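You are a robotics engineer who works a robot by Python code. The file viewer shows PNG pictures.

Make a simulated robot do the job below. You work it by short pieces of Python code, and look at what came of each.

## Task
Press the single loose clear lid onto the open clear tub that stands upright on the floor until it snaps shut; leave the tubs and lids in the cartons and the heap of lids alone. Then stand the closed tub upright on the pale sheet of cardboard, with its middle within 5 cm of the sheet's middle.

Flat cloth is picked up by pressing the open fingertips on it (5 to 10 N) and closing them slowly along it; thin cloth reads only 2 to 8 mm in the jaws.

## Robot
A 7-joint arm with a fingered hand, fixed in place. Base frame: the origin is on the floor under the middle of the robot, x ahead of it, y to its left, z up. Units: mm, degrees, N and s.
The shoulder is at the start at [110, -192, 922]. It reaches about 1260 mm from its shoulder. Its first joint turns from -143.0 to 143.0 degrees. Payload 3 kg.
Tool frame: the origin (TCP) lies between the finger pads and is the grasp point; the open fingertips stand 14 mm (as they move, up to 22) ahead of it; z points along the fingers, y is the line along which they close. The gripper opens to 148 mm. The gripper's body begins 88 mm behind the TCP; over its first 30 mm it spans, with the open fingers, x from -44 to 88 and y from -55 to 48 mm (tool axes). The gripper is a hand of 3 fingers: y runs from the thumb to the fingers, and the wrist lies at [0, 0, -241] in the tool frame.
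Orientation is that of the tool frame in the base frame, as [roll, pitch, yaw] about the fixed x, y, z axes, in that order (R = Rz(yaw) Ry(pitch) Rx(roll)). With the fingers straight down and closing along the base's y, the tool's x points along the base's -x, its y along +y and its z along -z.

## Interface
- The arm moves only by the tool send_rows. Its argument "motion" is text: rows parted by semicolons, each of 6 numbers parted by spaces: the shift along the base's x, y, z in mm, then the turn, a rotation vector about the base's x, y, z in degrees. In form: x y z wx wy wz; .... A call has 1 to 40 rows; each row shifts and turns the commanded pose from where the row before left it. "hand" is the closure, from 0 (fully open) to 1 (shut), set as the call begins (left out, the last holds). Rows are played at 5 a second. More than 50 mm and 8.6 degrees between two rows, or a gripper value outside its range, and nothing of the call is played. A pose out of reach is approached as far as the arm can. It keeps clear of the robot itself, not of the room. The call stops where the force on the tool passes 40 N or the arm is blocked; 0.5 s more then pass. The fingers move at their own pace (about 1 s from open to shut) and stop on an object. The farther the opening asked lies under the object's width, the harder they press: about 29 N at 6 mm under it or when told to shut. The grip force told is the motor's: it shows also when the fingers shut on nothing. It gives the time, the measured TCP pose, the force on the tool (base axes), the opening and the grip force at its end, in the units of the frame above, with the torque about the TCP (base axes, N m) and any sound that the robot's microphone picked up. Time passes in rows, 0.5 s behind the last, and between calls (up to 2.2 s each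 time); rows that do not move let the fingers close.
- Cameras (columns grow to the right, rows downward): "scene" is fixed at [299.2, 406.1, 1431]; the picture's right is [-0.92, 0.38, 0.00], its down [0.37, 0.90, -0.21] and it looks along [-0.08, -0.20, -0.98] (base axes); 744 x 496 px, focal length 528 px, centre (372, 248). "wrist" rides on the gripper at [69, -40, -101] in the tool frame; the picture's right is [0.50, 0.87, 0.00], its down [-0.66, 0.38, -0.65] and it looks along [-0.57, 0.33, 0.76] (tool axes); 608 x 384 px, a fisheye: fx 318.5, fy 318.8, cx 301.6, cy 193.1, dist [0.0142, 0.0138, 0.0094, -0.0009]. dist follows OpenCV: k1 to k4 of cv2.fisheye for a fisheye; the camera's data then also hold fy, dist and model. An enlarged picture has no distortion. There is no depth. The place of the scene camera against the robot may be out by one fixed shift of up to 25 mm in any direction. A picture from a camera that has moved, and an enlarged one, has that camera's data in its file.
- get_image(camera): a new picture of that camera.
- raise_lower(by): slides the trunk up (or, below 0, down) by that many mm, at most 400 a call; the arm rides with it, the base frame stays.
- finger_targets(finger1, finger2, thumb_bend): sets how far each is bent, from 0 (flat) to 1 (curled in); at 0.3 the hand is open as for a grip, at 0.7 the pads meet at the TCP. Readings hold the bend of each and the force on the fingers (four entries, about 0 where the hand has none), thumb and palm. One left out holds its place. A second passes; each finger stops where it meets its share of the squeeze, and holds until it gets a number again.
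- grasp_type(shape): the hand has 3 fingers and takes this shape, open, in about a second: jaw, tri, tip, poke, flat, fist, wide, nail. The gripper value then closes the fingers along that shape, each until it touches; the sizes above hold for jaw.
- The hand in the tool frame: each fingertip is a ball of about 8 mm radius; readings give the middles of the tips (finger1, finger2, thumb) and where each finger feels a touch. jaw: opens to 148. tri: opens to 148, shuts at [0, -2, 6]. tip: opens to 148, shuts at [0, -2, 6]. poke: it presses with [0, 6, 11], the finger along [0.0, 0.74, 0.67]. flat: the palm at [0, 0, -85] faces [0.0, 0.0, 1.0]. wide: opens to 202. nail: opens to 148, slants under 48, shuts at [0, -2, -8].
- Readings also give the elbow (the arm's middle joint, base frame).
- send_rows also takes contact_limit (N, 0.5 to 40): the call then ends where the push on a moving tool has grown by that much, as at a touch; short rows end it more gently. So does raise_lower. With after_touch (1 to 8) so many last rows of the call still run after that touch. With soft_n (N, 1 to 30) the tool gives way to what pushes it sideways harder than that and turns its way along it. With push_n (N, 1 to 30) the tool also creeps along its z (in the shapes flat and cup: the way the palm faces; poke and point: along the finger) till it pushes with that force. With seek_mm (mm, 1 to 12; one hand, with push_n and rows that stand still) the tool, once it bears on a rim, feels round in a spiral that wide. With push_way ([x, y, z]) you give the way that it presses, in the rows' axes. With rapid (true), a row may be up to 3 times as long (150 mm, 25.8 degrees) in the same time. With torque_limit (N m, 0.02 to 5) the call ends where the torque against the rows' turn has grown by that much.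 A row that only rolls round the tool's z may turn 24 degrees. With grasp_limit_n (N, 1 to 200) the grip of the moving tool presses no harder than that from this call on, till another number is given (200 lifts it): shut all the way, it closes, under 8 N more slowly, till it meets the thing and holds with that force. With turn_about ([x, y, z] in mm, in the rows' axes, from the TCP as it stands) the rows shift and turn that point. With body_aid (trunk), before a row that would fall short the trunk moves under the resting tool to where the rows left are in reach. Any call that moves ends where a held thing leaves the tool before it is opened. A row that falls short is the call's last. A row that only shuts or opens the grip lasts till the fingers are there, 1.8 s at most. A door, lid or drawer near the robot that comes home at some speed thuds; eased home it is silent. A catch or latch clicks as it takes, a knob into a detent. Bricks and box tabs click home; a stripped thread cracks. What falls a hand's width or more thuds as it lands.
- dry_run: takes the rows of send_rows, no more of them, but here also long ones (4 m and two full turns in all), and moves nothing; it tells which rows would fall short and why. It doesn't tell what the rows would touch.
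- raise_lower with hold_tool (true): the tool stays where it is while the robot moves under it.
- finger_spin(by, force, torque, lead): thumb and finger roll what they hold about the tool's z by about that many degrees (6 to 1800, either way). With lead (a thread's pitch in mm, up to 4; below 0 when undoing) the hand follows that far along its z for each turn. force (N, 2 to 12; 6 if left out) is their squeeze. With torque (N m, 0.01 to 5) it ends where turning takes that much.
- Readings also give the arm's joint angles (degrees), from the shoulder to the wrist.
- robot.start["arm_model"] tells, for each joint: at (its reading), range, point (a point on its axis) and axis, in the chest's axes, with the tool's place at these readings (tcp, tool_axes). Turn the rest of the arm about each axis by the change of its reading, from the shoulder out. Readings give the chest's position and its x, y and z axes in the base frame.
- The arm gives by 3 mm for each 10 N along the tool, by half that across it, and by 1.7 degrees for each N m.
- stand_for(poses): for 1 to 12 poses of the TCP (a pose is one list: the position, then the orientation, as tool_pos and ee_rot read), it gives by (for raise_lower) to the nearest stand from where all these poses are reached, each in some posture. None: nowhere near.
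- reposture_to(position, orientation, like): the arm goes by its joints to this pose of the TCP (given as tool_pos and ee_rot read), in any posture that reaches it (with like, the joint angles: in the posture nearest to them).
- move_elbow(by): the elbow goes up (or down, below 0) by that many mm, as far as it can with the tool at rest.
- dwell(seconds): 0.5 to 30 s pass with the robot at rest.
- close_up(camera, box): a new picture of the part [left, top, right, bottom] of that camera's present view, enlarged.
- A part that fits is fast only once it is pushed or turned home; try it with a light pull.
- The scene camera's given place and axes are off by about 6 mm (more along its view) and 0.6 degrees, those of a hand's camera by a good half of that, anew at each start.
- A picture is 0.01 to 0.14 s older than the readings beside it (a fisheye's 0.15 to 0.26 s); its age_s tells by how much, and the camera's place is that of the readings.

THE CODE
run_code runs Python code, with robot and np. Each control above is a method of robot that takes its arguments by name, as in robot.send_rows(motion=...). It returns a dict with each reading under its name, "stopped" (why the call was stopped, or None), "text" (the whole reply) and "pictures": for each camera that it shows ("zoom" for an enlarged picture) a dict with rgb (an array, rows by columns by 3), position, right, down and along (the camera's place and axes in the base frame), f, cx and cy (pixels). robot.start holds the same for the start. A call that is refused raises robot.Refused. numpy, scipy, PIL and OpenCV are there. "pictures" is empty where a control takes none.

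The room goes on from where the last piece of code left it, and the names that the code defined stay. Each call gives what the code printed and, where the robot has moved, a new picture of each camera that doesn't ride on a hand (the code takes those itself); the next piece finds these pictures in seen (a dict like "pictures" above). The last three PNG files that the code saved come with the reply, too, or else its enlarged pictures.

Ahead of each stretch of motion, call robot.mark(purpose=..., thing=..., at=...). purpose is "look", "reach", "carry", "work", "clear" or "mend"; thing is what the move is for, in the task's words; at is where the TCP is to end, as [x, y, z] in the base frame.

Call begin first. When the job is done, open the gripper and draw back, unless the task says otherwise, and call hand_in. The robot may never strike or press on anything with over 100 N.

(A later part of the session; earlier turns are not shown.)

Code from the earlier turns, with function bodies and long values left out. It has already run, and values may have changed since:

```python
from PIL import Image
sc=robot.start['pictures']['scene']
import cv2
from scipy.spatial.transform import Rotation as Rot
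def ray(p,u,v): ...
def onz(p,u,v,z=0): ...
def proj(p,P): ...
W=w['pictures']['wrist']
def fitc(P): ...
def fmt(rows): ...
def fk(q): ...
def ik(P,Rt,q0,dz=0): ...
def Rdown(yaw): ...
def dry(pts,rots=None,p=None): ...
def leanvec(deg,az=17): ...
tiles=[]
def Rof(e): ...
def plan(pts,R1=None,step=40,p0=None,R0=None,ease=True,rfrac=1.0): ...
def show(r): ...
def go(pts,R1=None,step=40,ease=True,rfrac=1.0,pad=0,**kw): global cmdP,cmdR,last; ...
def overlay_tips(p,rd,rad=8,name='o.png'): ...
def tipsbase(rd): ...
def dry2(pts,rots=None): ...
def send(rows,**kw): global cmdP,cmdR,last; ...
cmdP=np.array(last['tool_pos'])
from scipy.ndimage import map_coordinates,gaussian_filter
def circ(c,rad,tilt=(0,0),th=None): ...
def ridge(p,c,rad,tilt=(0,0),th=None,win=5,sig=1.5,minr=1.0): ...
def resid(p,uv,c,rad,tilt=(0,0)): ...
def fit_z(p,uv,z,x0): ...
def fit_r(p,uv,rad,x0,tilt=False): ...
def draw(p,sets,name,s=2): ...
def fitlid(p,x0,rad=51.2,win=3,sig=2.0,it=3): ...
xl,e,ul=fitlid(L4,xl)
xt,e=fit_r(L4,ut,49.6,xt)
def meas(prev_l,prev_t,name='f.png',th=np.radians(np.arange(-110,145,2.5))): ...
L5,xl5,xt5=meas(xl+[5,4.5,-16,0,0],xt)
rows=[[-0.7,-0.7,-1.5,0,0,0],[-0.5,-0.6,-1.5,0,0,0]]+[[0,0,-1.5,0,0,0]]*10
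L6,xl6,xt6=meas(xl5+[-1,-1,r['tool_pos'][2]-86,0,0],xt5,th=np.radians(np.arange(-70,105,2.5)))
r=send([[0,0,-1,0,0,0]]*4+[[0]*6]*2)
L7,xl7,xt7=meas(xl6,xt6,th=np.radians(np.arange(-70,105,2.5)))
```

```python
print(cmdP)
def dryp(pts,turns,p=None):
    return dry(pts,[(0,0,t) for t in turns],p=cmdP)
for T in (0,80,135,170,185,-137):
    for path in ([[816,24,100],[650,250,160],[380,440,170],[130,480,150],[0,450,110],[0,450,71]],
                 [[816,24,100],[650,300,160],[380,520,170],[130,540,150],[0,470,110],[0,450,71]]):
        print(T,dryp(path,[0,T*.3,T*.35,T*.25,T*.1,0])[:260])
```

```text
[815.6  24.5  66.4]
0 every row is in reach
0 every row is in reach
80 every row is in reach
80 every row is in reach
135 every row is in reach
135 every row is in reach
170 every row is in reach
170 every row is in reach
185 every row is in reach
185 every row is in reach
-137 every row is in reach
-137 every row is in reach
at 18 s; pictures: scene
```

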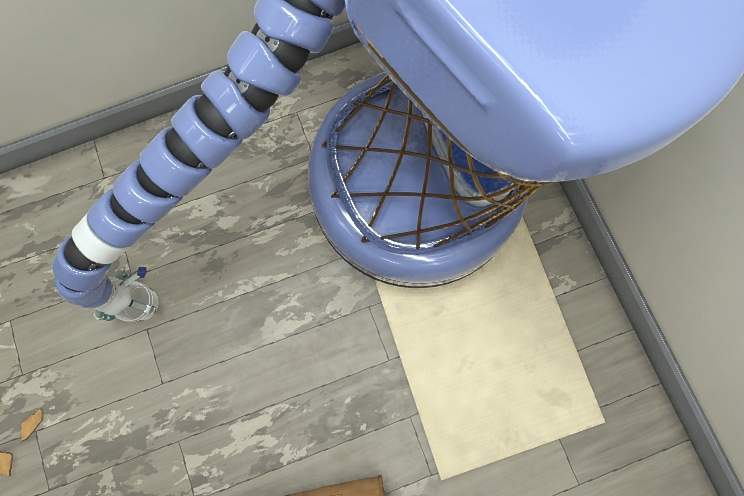

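```python
for q in [(427,332),(470,305),(572,235),(607,205)]:print('W',q,onz(W,*q))
for z in (0,150,300,400):print(z,onz(sc,381,477,z),onz(sc,292,495,z),onz(sc,384,495,z))
cz=robot.close_up(camera='scene',box=[270,420,400,496])['pictures']['zoom'];Image.fromarray(cz['rgb']).save('c.png')
Wn=robot.get_image(camera='wrist')['pictures']['wrist'];Image.fromarray(Wn['rgb']).save('wn.png')
def camat(P,T):
    Rz=Rot.from_euler('z',T,degrees=True);p=dict(Wn)
    p['position']=np.array(P)+Rz.apply(Wn['position']-np.array(last['tool_pos']))
    for k in('right','down','along'):p[k]=Rz.apply(Wn[k])
    return p
for T in (135,150,165,180):
    for P in ([20,475,110],[0,450,85]):
        p=camat(P,T);d=p['position']-[-246,175,0]
        print(T,P,proj(p,[[-246,175,0],[-250,125,0],[203,143,0]]).round().tolist(),round(np.degrees(np.arctan2(d[1],d[0])),1))
```

```text
W (427, 332) [1149.38  604.31    0.  ]
W (470, 305) [959.27 599.01   0.  ]
W (572, 235) [594.99 625.13   0.  ]
W (607, 205) [471.47 626.08   0.  ]
0 [386.06 676.94   0.  ] [609.51 630.78   0.  ] [395.35 718.94   0.  ]
150 [376.95 648.55 150.  ] [576.98 607.22 150.  ] [385.27 686.15 150.  ]
300 [367.85 620.16 300.  ] [544.45 583.67 300.  ] [375.19 653.36 300.  ]
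400 [361.78 601.23 400.  ] [522.77 567.97 400.  ] [368.47 631.5  400.  ]
135 [20, 475, 110] [[618.0, 183.0], [645.0, 172.0], [-28.0, 690.0]] 37.4
135 [0, 450, 85] [[618.0, 194.0], [648.0, 181.0], [22.0, 671.0]] 36.3
150 [20, 475, 110] [[562.0, 237.0], [587.0, 231.0], [707.0, -187.0]] 38.9
150 [0, 450, 85] [[561.0, 246.0], [589.0, 240.0], [723.0, -236.0]] 38.0
165 [20, 475, 110] [[501.0, 276.0], [525.0, 275.0], [711.0, -56.0]] 40.9
165 [0, 450, 85] [[500.0, 285.0], [526.0, 283.0], [736.0, -89.0]] 40.1
180 [20, 475, 110] [[438.0, 303.0], [460.0, 306.0], [686.0, 51.0]] 43.1
180 [0, 450, 85] [[437.0, 311.0], [461.0, 313.0], [713.0, 31.0]] 42.5
at 18 s; pictures: c.png, wn.png
```

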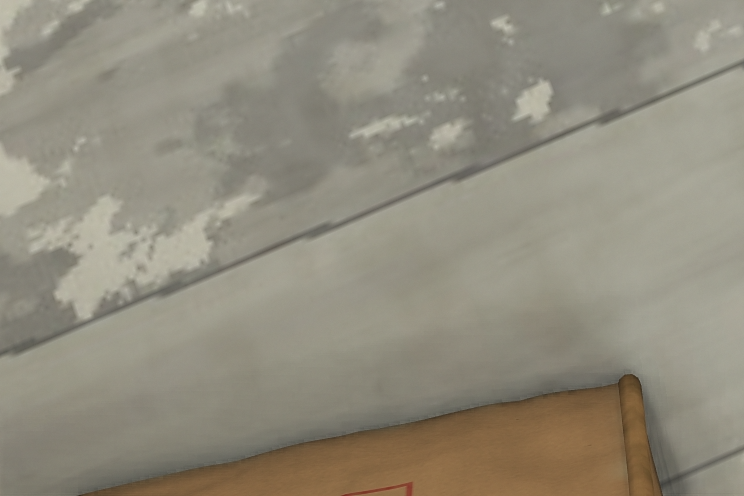

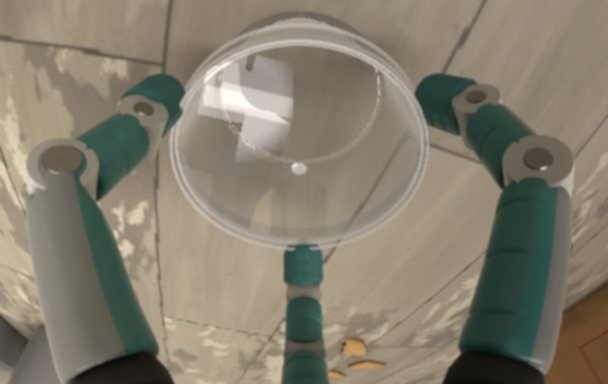

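```python
robot.mark(purpose='carry',thing='the closed tub, to the middle of the pale cardboard sheet',at=[-2,447,72])
r=send([[0,0,4,0,0,0],[0,0,6,0,0,0],[0,0,8,0,0,0],[0,0,8,0,0,0]])
L8,xl8,xt8=meas(xl7+[0,0,22,0,0],xt7+[0,0,22],th=np.radians(np.arange(-70,105,2.5)))
```

```text
clock: 19.7
tool_pos: [817.3, 23.8, 93.1]
ee_rot: [178.7, 2.2, 166.9]
contact_force: [0.2, -0.2, 0.0]
torque: [-0.02, 0.0, 0.0]
grip_width: 96.6
gripper_force: 18.0
shape: jaw
bend: [0.44, 0.44, 0.44]
finger forces: [15.9, 16.5, 0.1, 0.0, 16.8, 0.0]
fingertips: [[49.3, 26.7, 6.1], [-49.8, 27.6, 5.9], [-0.1, -58.7, 5.0]]
touch: [[44.1, 26.0, 6.3], [-45.2, 24.5, 6.2], [0.5, -55.4, 6.8]]
joint angles: [-40.9, 20.7, 14.5, 1.2, 14.1, -22.6, -67.1]
elbow: [578.3, -19.7, 509.0]
joints allow a turn about the tool's z of: [240.0, -110.0]
trunk travel left (down, up): [-40.0, 850.0]
chest position: [1.0, -4.9, 838.9]
chest axes: [[1.0, -0.0002, -0.0016], [0.0003, 1.0, 0.0052], [0.0016, -0.0052, 1.0]]
lid [813.03  22.25  91.86  -0.05  -0.19] 0.023554555396575694 tub [812.84  22.13  89.42] 0.02903402563852353 diff [-0.19 -0.12 -2.43]
at 20 s; pictures: scene, f.png
```

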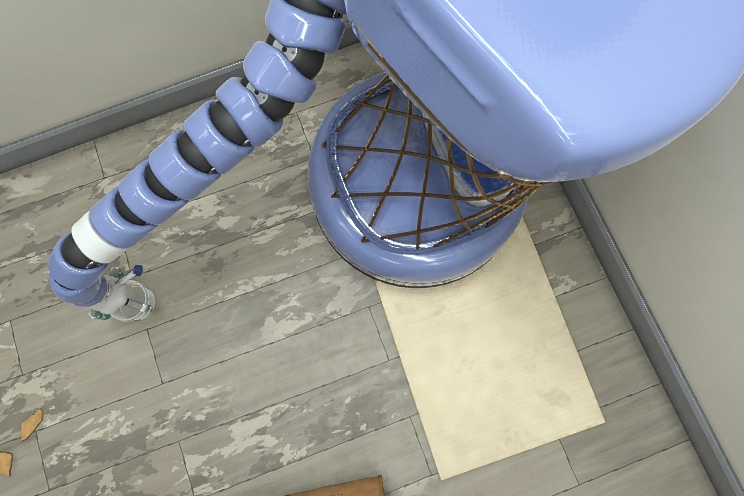

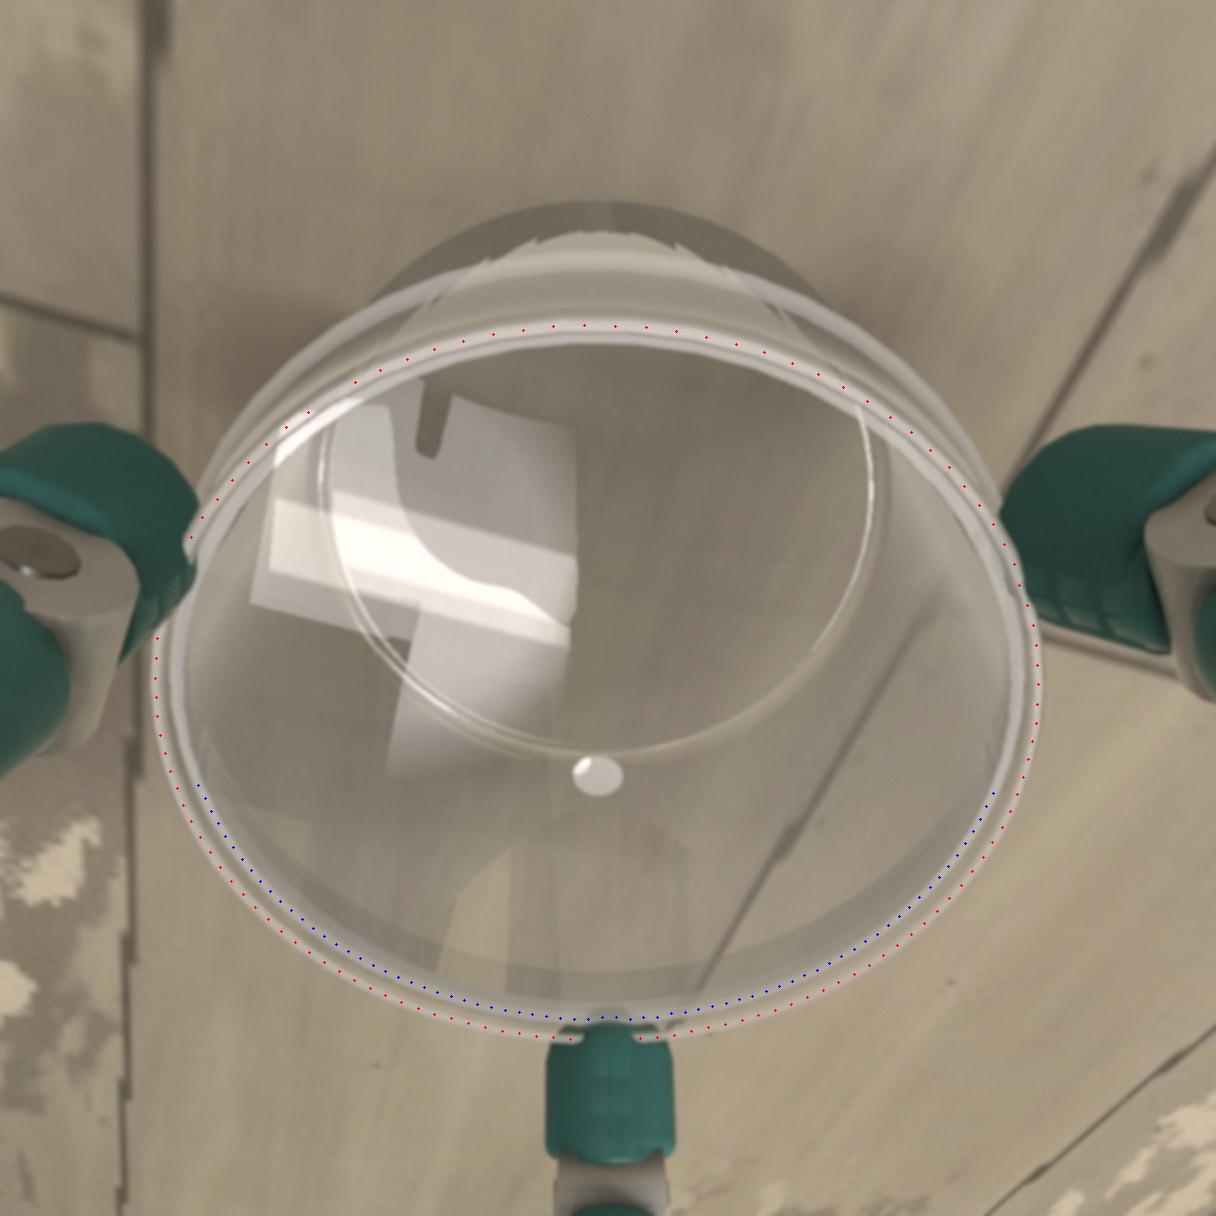

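```python
cmdP=np.array([816,24.5,92.4]);cmdR=Rof(last['ee_rot'])
R2=Rot.from_euler('z',178,degrees=True)*cmdR
pts=[[650,235,140],[400,415,150],[150,480,135],[10,475,108]]
rows=plan(pts,R2,step=40);print(len(rows),np.linalg.norm(rows[:,:3],axis=1).max(),np.abs(rows[:,5]).max())
for end in ([-2,455,68],[-5,410,68]):
    t=robot.dry_run(motion=fmt(np.r_[rows,[[*(np.array(end)-pts[-1]),0,0,0]]]))['text'];print(t)
    if end[1]==455: ok='every row' in t
if ok:
    r=go(pts,R2,step=40,pad=1)
    w6=robot.get_image(camera='wrist')['pictures']['wrist'];Image.fromarray(w6['rgb']).save('w6.png')
    C1=robot.close_up(camera='wrist',box=[370,250,490,360])['pictures']['zoom'];Image.fromarray(C1['rgb']).save('c1.png')
```

```text
28 38.263859941561755 6.71698113207549
every row is in reach
fingertips at the last pose, as now bent (base frame): [[38.0, 416.0, 61.0], [-57.0, 441.0, 64.0], [13.0, 512.0, 61.0]]
every row is in reach
fingertips at the last pose, as now bent (base frame): [[35.0, 371.0, 61.0], [-60.0, 396.0, 64.0], [10.0, 467.0, 61.0]]
clock: 26.5
tool_pos: [10.9, 474.4, 107.5]
ee_rot: [179.1, 2.1, -15.0]
contact_force: [-0.2, -1.1, -0.8]
torque: [0.02, 0.01, -0.02]
grip_width: 96.3
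gripper_force: 18.1
shape: jaw
bend: [0.44, 0.44, 0.44]
finger forces: [15.5, 16.1, 0.0, 0.0, 16.5, 0.0]
fingertips: [[48.0, 27.4, 6.2], [-49.8, 27.6, 5.9], [-0.1, -58.7, 5.0]]
touch: [[44.0, 23.5, 6.3], [-45.7, 25.7, 6.4], [0.4, -55.1, 6.3]]
joint angles: [-103.2, 12.5, 4.6, 15.7, 9.7, -33.5, -155.6]
elbow: [65.6, 218.8, 418.0]
joints allow a turn about the tool's z of: [330.0, -10.0]
trunk travel left (down, up): [-40.0, 850.0]
chest position: [0.9, -4.9, 836.9]
chest axes: [[1.0, 0.0, 0.0001], [0.0, 1.0, 0.0043], [-0.0001, -0.0043, 1.0]]
at 26 s; pictures: scene, w6.png, c1.png
```

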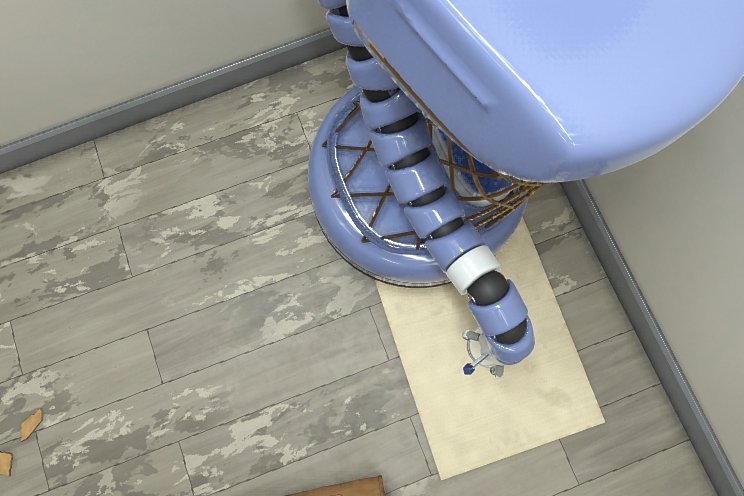

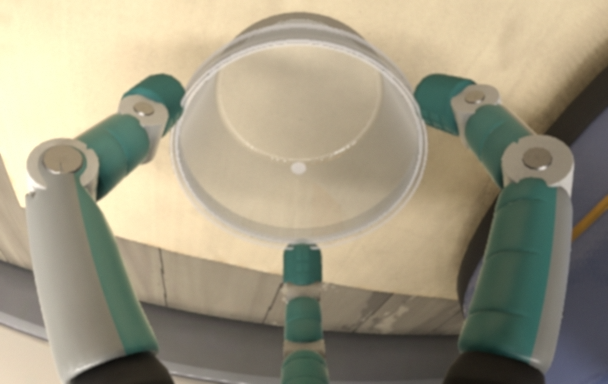

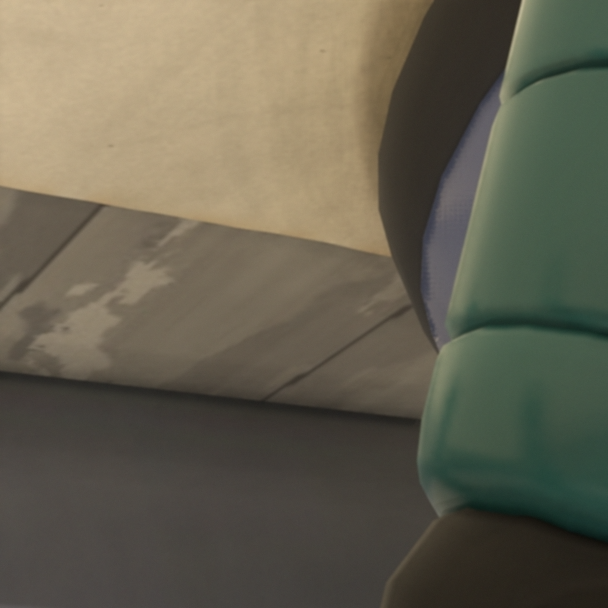

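```python
for q in [(2,186),(105,205),(250,231),(389,256),(412,305)]:print(q,onz(C1,*q,2))
for q in [(165,250),(110,232),(25,205),(2,160)]:print(q,onz(w6,*q,2))
C2=robot.close_up(camera='wrist',box=[425,270,485,330])['pictures']['zoom'];Image.fromarray(C2['rgb']).save('c2.png')
C3=robot.close_up(camera='wrist',box=[500,20,608,160])['pictures']['zoom'];Image.fromarray(C3['rgb']).save('c3.png')
xs=np.arange(-340,260,0.75);ys=np.arange(40,640,0.75)
X,Y=np.meshgrid(xs,ys);G=np.stack([X.ravel(),Y.ravel(),np.full(X.size,2.)],1)
uv=proj(w6,G).astype(np.float32);im=cv2.remap(w6['rgb'],uv[:,0].reshape(X.shape),uv[:,1].reshape(X.shape),cv2.INTER_CUBIC)
uv=proj(C1,G).astype(np.float32);U=uv[:,0].reshape(X.shape);V=uv[:,1].reshape(X.shape);m=(U>1)&(U<606)&(V>1)&(V<606)
im[m]=cv2.remap(C1['rgb'],U,V,cv2.INTER_CUBIC)[m];Image.fromarray(im).save('top3.png')
```

```text
(2, 186) [-235.46  318.64    2.  ]
(105, 205) [-237.69  279.7     2.  ]
(250, 231) [-240.51  222.34    2.  ]
(389, 256) [-243.43  164.09    2.  ]
(412, 305) [-275.49  131.02    2.  ]
(165, 250) [-220.77  575.29    2.  ]
(110, 232) [-210.19  643.43    2.  ]
(25, 205) [-200.97  765.86    2.  ]
(2, 160) [-131.55  772.09    2.  ]
at 26 s; pictures: c2.png, c3.png, top3.png
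```

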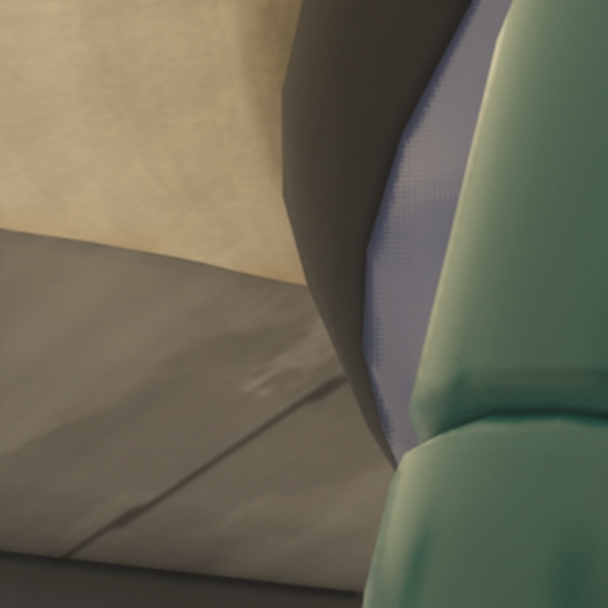

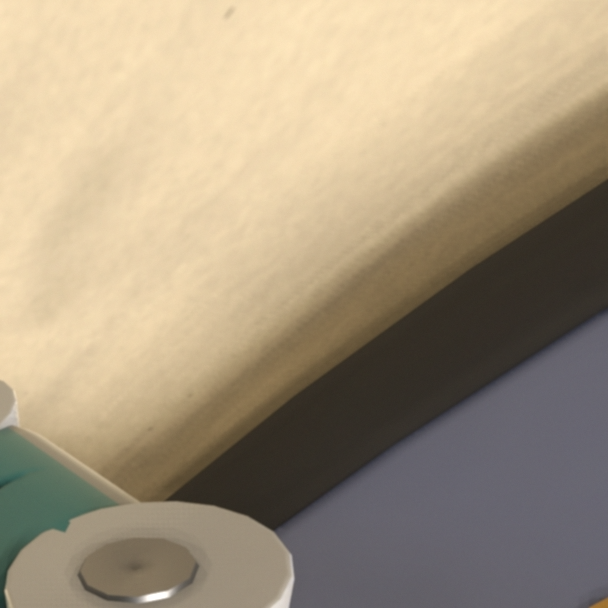

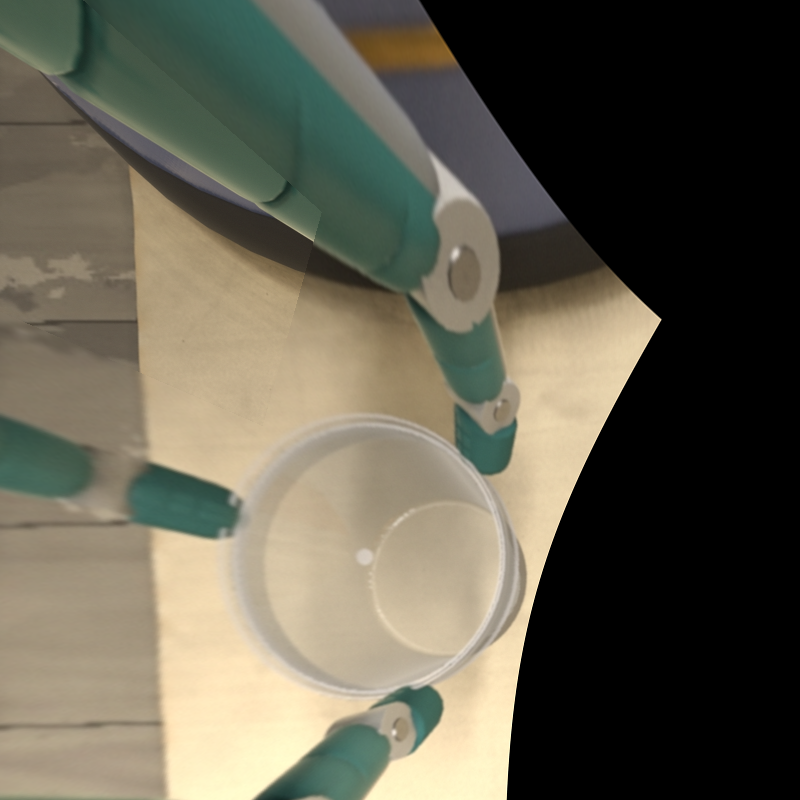

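```python
c0=np.array([-200.75,775]);eu=np.array([248.5+200.75,742-775]);Wd=np.linalg.norm(eu);eu/=Wd;ev=np.array([eu[1],-eu[0]])
print(Wd,eu,ev)
us=np.arange(-10,460,0.5);vs=np.arange(-10,620,0.5)
Uu,Vv=np.meshgrid(us,vs);G=np.c_[c0+np.outer(Uu.ravel(),eu)+np.outer(Vv.ravel(),ev),np.full(Uu.size,2.)]
acc=np.zeros((*Uu.shape,3));cnt=np.zeros(Uu.shape)
for t in tiles:
    uv=proj(t,G).astype(np.float32);U=uv[:,0].reshape(Uu.shape);V=uv[:,1].reshape(Uu.shape)
    h,w_=t['rgb'].shape[:2];m=(U>1)&(U<w_-2)&(V>1)&(V<h-2)
    acc+=cv2.remap(t['rgb'],U,V,cv2.INTER_LINEAR)*m[...,None];cnt+=m
S=acc/np.maximum(cnt,1)[...,None]
mask=((S[...,0]-S[...,2])>22)&(Uu>1)&(Uu<449)&(Vv>1);mask=cv2.erode(mask.astype(np.uint8),np.ones((3,3))).astype(float)
g=S.mean(2);bg=gaussian_filter(g*mask,25)/np.maximum(gaussian_filter(mask,25),1e-3)
d=gaussian_filter((g-bg)*mask,1.2)
o1=np.clip(128+d*16,0,255).astype(np.uint8)[::-1]
ch=(S[...,0]-S[...,2])/np.maximum(S[...,0],1);ch=gaussian_filter(ch*mask,2)/np.maximum(gaussian_filter(mask,2),1e-3)
m0=np.median(ch[mask>0]);o2=np.clip(128+(ch-m0)*3000,0,255).astype(np.uint8)[::-1]
Image.fromarray(o1).save('s1.png');Image.fromarray(o2).save('s2.png')
```

```text
450.4603894905744 [ 1.   -0.07] [-0.07 -1.  ]
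at 26 s; pictures: s1.png, s2.png
```

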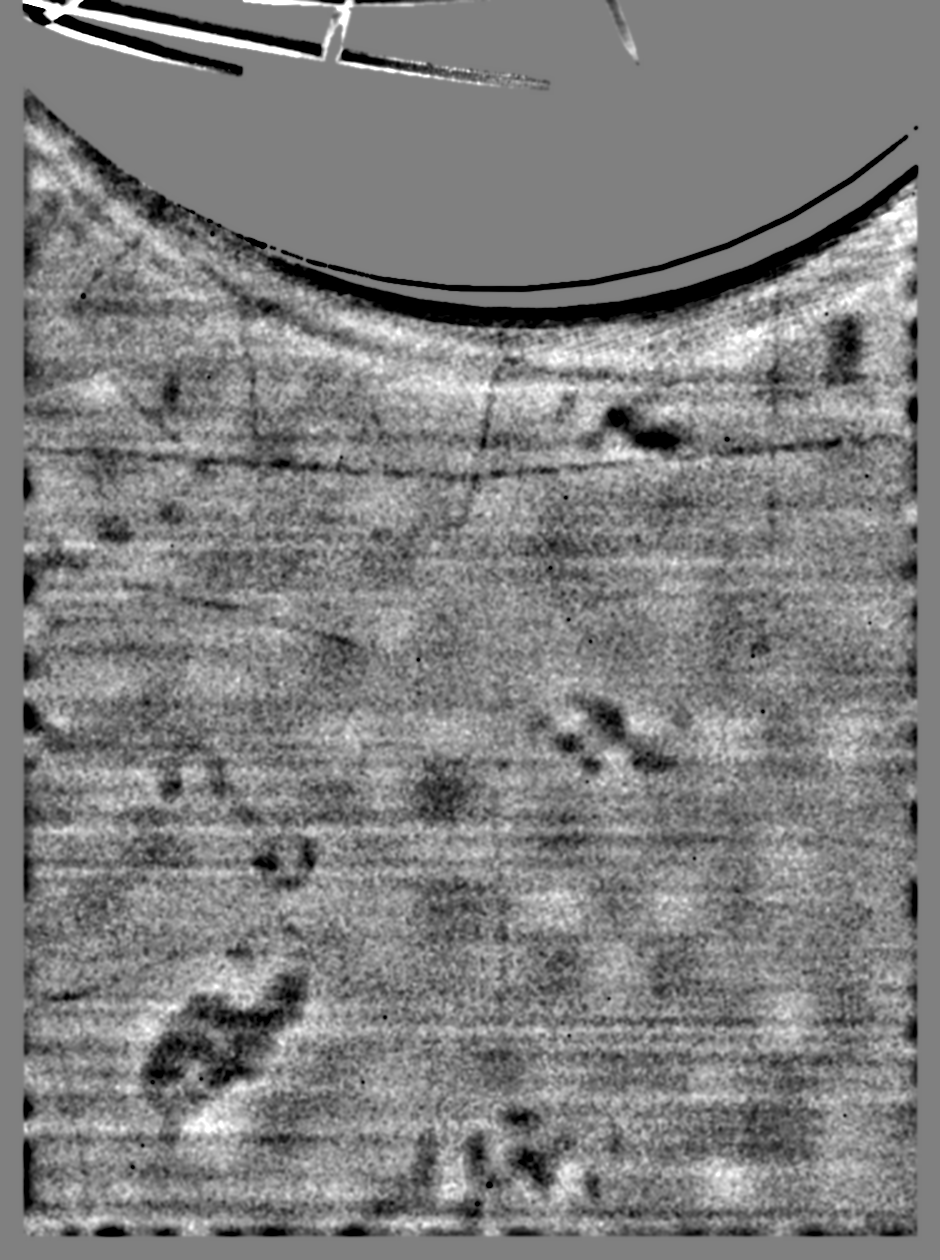

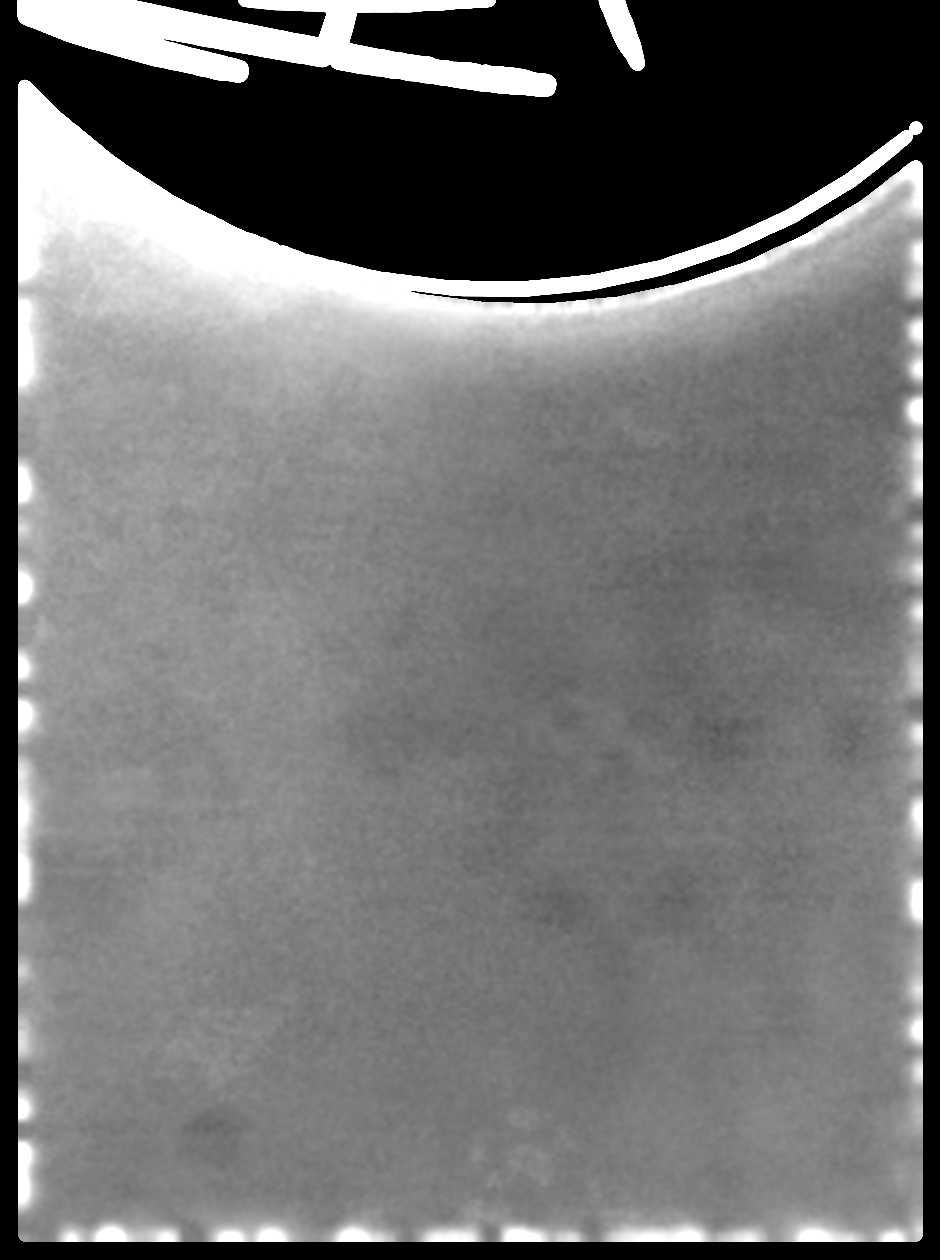

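```python
D=robot.close_up(camera='scene',box=[440,315,545,385])['pictures']['zoom']
zc=last['tool_pos'][2]-1.5
draw(D,[(proj(D,circ([last['tool_pos'][0],last['tool_pos'][1],zc],51.2)),(255,0,0))],'d.png')
for L in (610,650,700,750):print(L,c0+eu*Wd/2+ev*L/2)
```

```text
610 [  1.53 454.32]
650 [  0.07 434.37]
700 [ -1.77 409.44]
750 [ -3.6  384.51]
at 26 s; pictures: d.png
```

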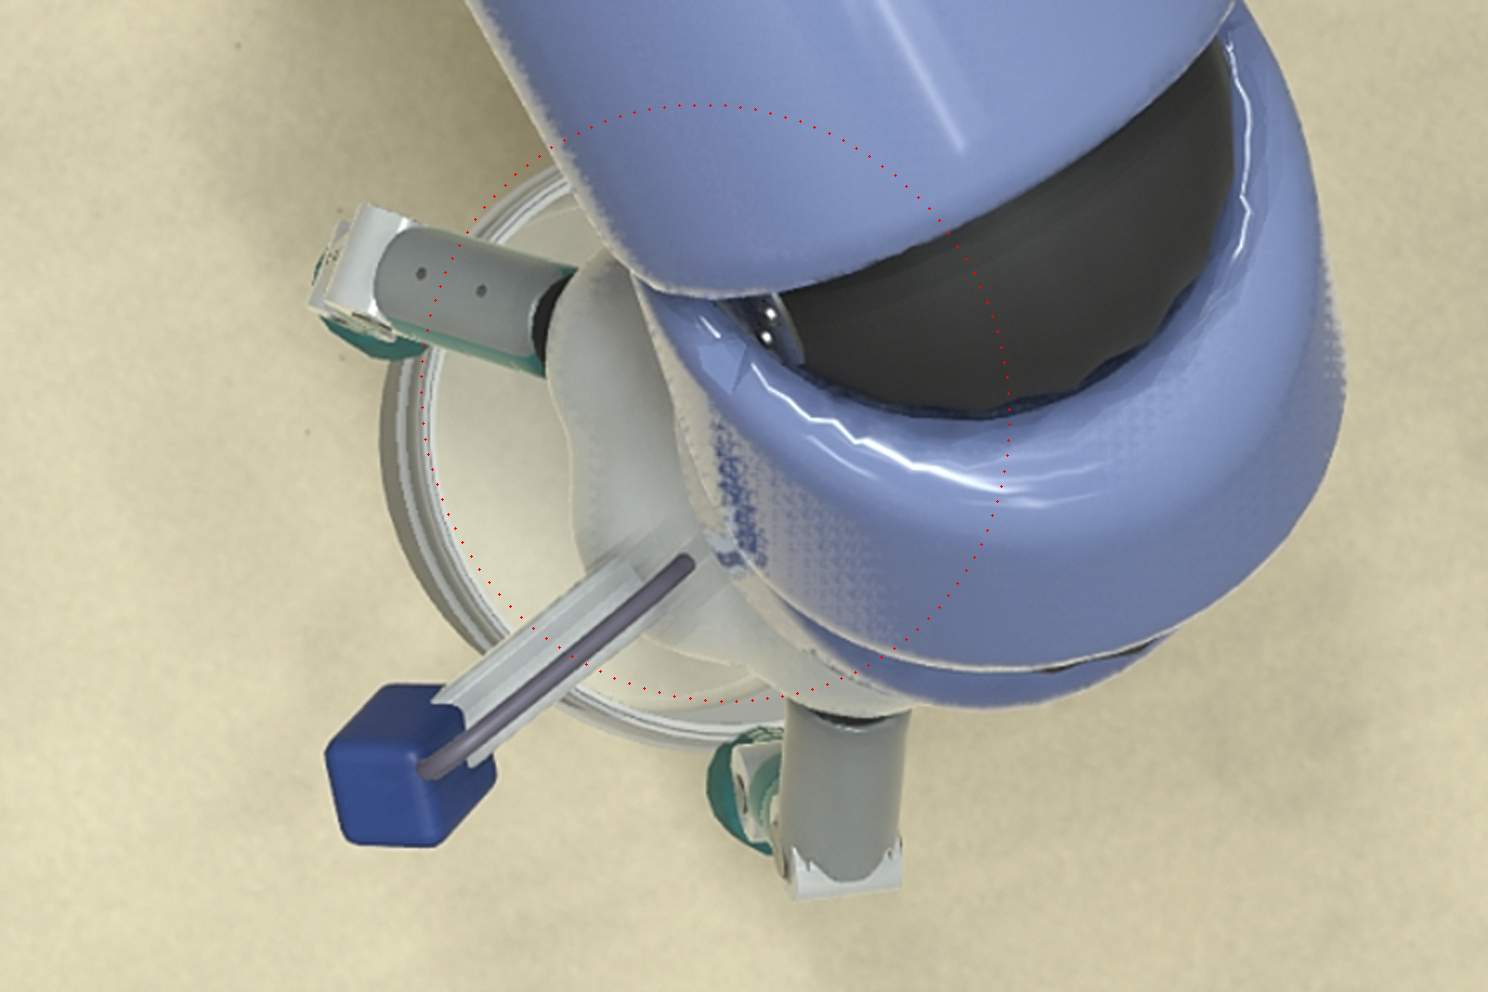

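```python
robot.mark(purpose='carry',thing='the closed tub, to the middle of the pale cardboard sheet',at=[-4,415,73])
rows=plan([[0,432,94],[-4,415,81]],step=22)
t=robot.dry_run(motion=fmt(np.r_[rows,[[0,0,-12,0,0,0]],[[0,0,110,0,0,0]]]))['text'];print(t)
if 'every row' in t:
    r=go([[0,432,94],[-4,415,81]],step=22)
    if r['stopped'] is None:
        r=send([[0,0,-1.5,0,0,0]]*9,contact_limit=2.5)
w7=robot.get_image(camera='wrist')['pictures']['wrist'];Image.fromarray(w7['rgb']).save('w7.png')
C4=robot.close_up(camera='wrist',box=[370,250,490,360])['pictures']['zoom'];Image.fromarray(C4['rgb']).save('c4.png')
```

```text
every row is in reach
fingertips at the last pose, as now bent (base frame): [[35.0, 377.0, 172.0], [-59.0, 401.0, 175.0], [11.0, 472.0, 172.0]]
clock: 35.1
tool_pos: [-2.4, 414.5, 82.8]
ee_rot: [178.8, 2.2, -14.9]
contact_force: [0.0, -0.6, 0.1]
torque: [0.01, -0.03, -0.02]
grip_width: 96.3
gripper_force: 18.3
shape: jaw
bend: [0.44, 0.44, 0.43]
finger forces: [15.5, 16.9, 0.0, 0.0, 16.8, 0.1]
fingertips: [[49.3, 26.9, 5.7], [-49.8, 27.6, 5.9], [-0.1, -58.7, 5.0]]
touch: [[43.6, 24.6, 6.8], [-45.5, 26.4, 6.0], [0.2, -54.7, 4.9]]
joint angles: [-50.8, 25.4, -30.6, -9.8, -13.6, -14.9, -134.0]
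elbow: [99.8, 279.9, 570.5]
joints allow a turn about the tool's z of: [320.0, -30.0]
trunk travel left (down, up): [-40.0, 850.0]
chest position: [-0.3, -3.3, 838.2]
chest axes: [[1.0, 0.0, -0.0001], [0.0, 1.0, 0.0042], [0.0001, -0.0042, 1.0]]
clock: 36.8
tool_pos: [-2.7, 415.1, 76.4]
ee_rot: [178.8, 2.2, -14.9]
contact_force: [-0.3, 0.4, -0.7]
torque: [-0.03, -0.02, -0.01]
grip_width: 96.4
gripper_force: 18.4
shape: jaw
bend: [0.44, 0.44, 0.43]
finger forces: [15.4, 16.9, 0.0, 0.0, 16.7, 0.0]
fingertips: [[47.5, 26.6, 6.3], [-49.8, 27.6, 5.9], [-0.1, -58.7, 5.0]]
touch: [[44.1, 23.9, 5.9], [-45.4, 25.8, 6.1], [0.0, -55.1, 6.9]]
joint angles: [-51.8, 25.0, -29.7, -9.6, -14.8, -14.9, -134.1]
elbow: [101.6, 281.0, 562.0]
joints allow a turn about the tool's z of: [320.0, -40.0]
trunk travel left (down, up): [-41.0, 849.0]
chest position: [0.6, -6.3, 837.6]
chest axes: [[1.0, 0.0, -0.0001], [0.0, 1.0, 0.0062], [0.0001, -0.0062, 1.0]]
stopped in row 6: the force on the tool changed by as much as was asked; the commanded pose now lies on the row's line, as far along as the tool got
at 37 s; pictures: scene, w7.png, c4.png
```

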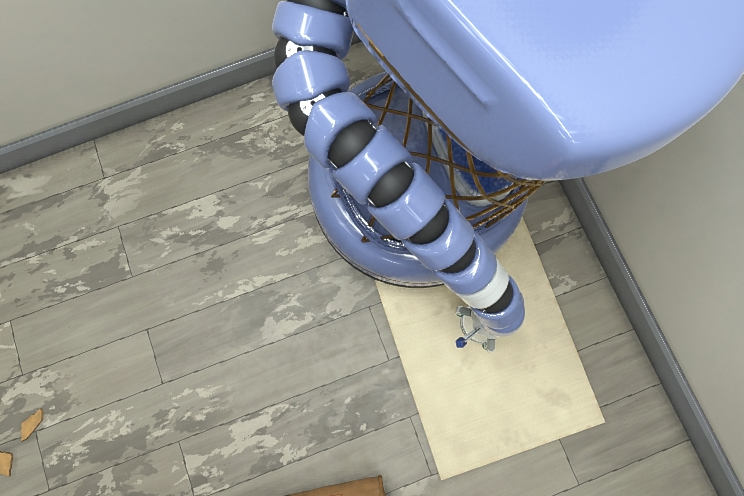

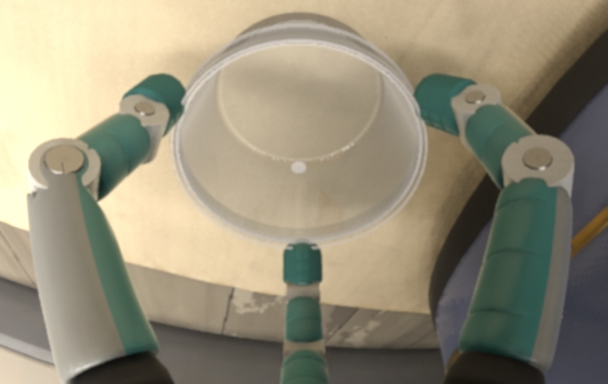

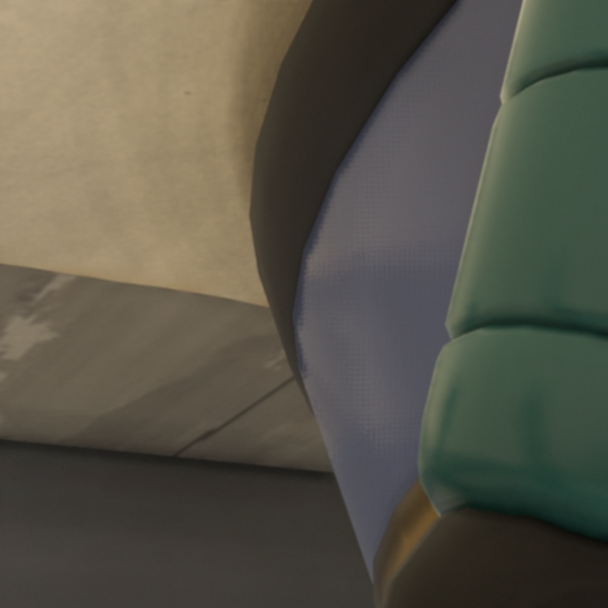

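```python
pts=[[-2,416,112],[25,432,170],[70,455,215]]
rows=np.r_[np.zeros((4,6)),plan(pts,step=32)]
t=robot.dry_run(motion=fmt(rows))['text'];print(t)
if 'every row' in t:
    robot.mark(purpose='clear',thing='the closed tub on the sheet',at=pts[-1])
    r=send(rows,hand=0.0)
    w8=robot.get_image(camera='wrist')['pictures']['wrist'];Image.fromarray(w8['rgb']).save('w8.png')
    E=robot.close_up(camera='scene',box=[425,285,530,365])['pictures']['zoom'];Image.fromarray(E['rgb']).save('e.png')
    u,v=proj(w8,[-3,415,45])[0];print(u,v)
    F=robot.close_up(camera='wrist',box=[int(u-85),max(int(v-85),0),int(u+85),max(int(v-85),0)+170])['pictures']['zoom'];Image.fromarray(F['rgb']).save('ff.png')
```

```text
every row is in reach
fingertips at the last pose, as now bent (base frame): [[108.0, 417.0, 207.0], [13.0, 441.0, 211.0], [84.0, 512.0, 207.0]]
clock: 40.8
tool_pos: [68.0, 454.7, 215.1]
ee_rot: [178.7, 2.3, -14.9]
contact_force: [0.0, 0.8, 0.3]
torque: [0.03, 0.03, 0.0]
grip_width: 147.9
gripper_force: 0.0
shape: jaw
bend: [0.29, 0.3, 0.3]
finger forces: [0.0, 0.1, 0.1, 0.0, 0.0, 0.1]
fingertips: [[71.8, 40.6, 6.2], [-71.0, 41.4, 5.7], [0.7, -82.7, 6.0]]
joint angles: [-47.2, 34.9, -36.2, -12.9, 23.8, -15.0, -153.2]
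elbow: [125.8, 300.1, 703.8]
joints allow a turn about the tool's z of: [330.0, -20.0]
trunk travel left (down, up): [-41.0, 849.0]
chest position: [0.0, -3.7, 836.0]
chest axes: [[1.0, 0.0, -0.0002], [0.0, 1.0, 0.0042], [0.0002, -0.0042, 1.0]]
319.4488210441179 127.33261266904425
at 41 s; pictures: scene, w8.png, e.png, ff.png
```

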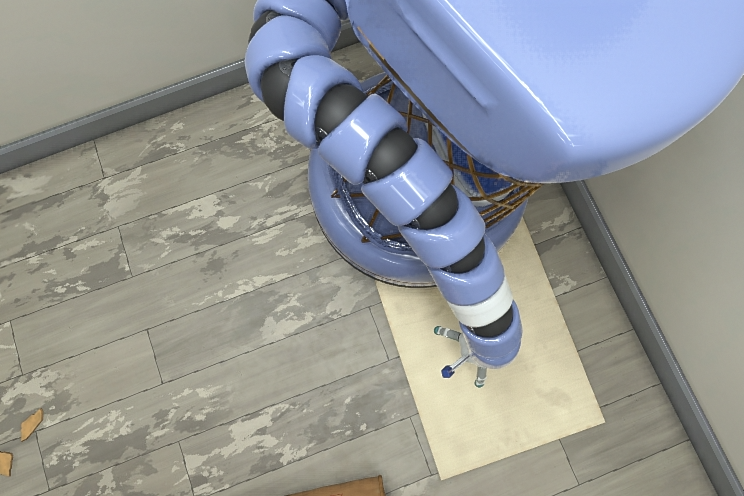

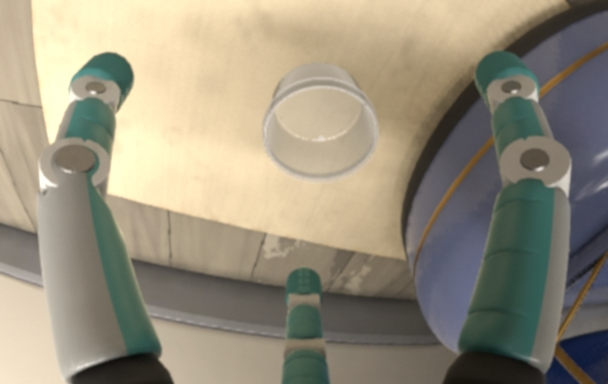

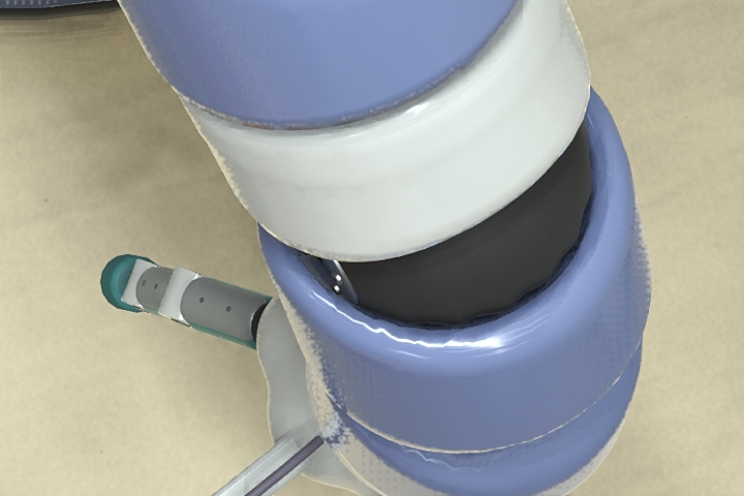

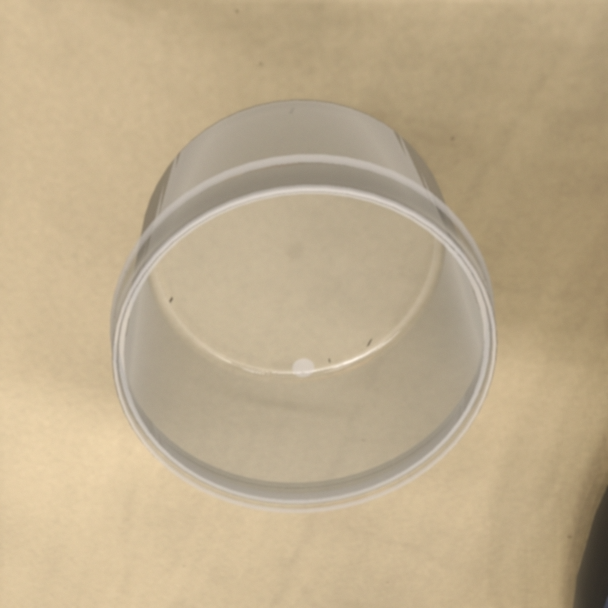

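```python
lt=np.array([(300,188),(113,345),(494,340),(300,511),(160,245),(445,238),(170,468),(440,460)],float)
x,_=fit_r(F,lt,51.2,[-3,415,73],True);x,e,u=fitlid(F,x,win=3,sig=1.5);print('lid',x,e)
tb=[(300,100),(143,225),(178,155),(400,137),(443,205)];print('bottom',fitc([onz(F,*q,5) for q in tb]))
side=np.array([onz(w8,*q,4) for q in [(110,193),(170,210),(260,232),(340,249),(404,260)]]);far=np.array([onz(w8,*q,4) for q in [(32,5),(34,50),(38,100),(41,140)]])
print(side,far)
def dist(P,q):
    m=P[:,:2].mean(0);d=np.linalg.svd(P[:,:2]-m)[2][1];return abs((q[:2]-m)@d)
print('from long edge',dist(side,x),'from far edge',dist(far,x))
```

```text
lid [  2.71 416.32  75.47   0.21  -0.14] 0.026263146745012733
bottom (array([ -0.3, 415.4,  49.2]), np.float64(0.19))
[[-204.97  676.9     4.  ]
 [-214.31  578.69    4.  ]
 [-224.74  438.87    4.  ]
 [-233.62  306.79    4.  ]
 [-238.73  183.55    4.  ]] [[  64.37  754.22    4.  ]
 [  10.03  760.21    4.  ]
 [ -59.62  769.52    4.  ]
 [-126.64  783.16    4.  ]]
from long edge 226.86894931247562 from far edge 341.9994568146702
at 41 s; pictures: none, as the robot has not moved
```

Request:
hand_in()

```text
Handed in.
```

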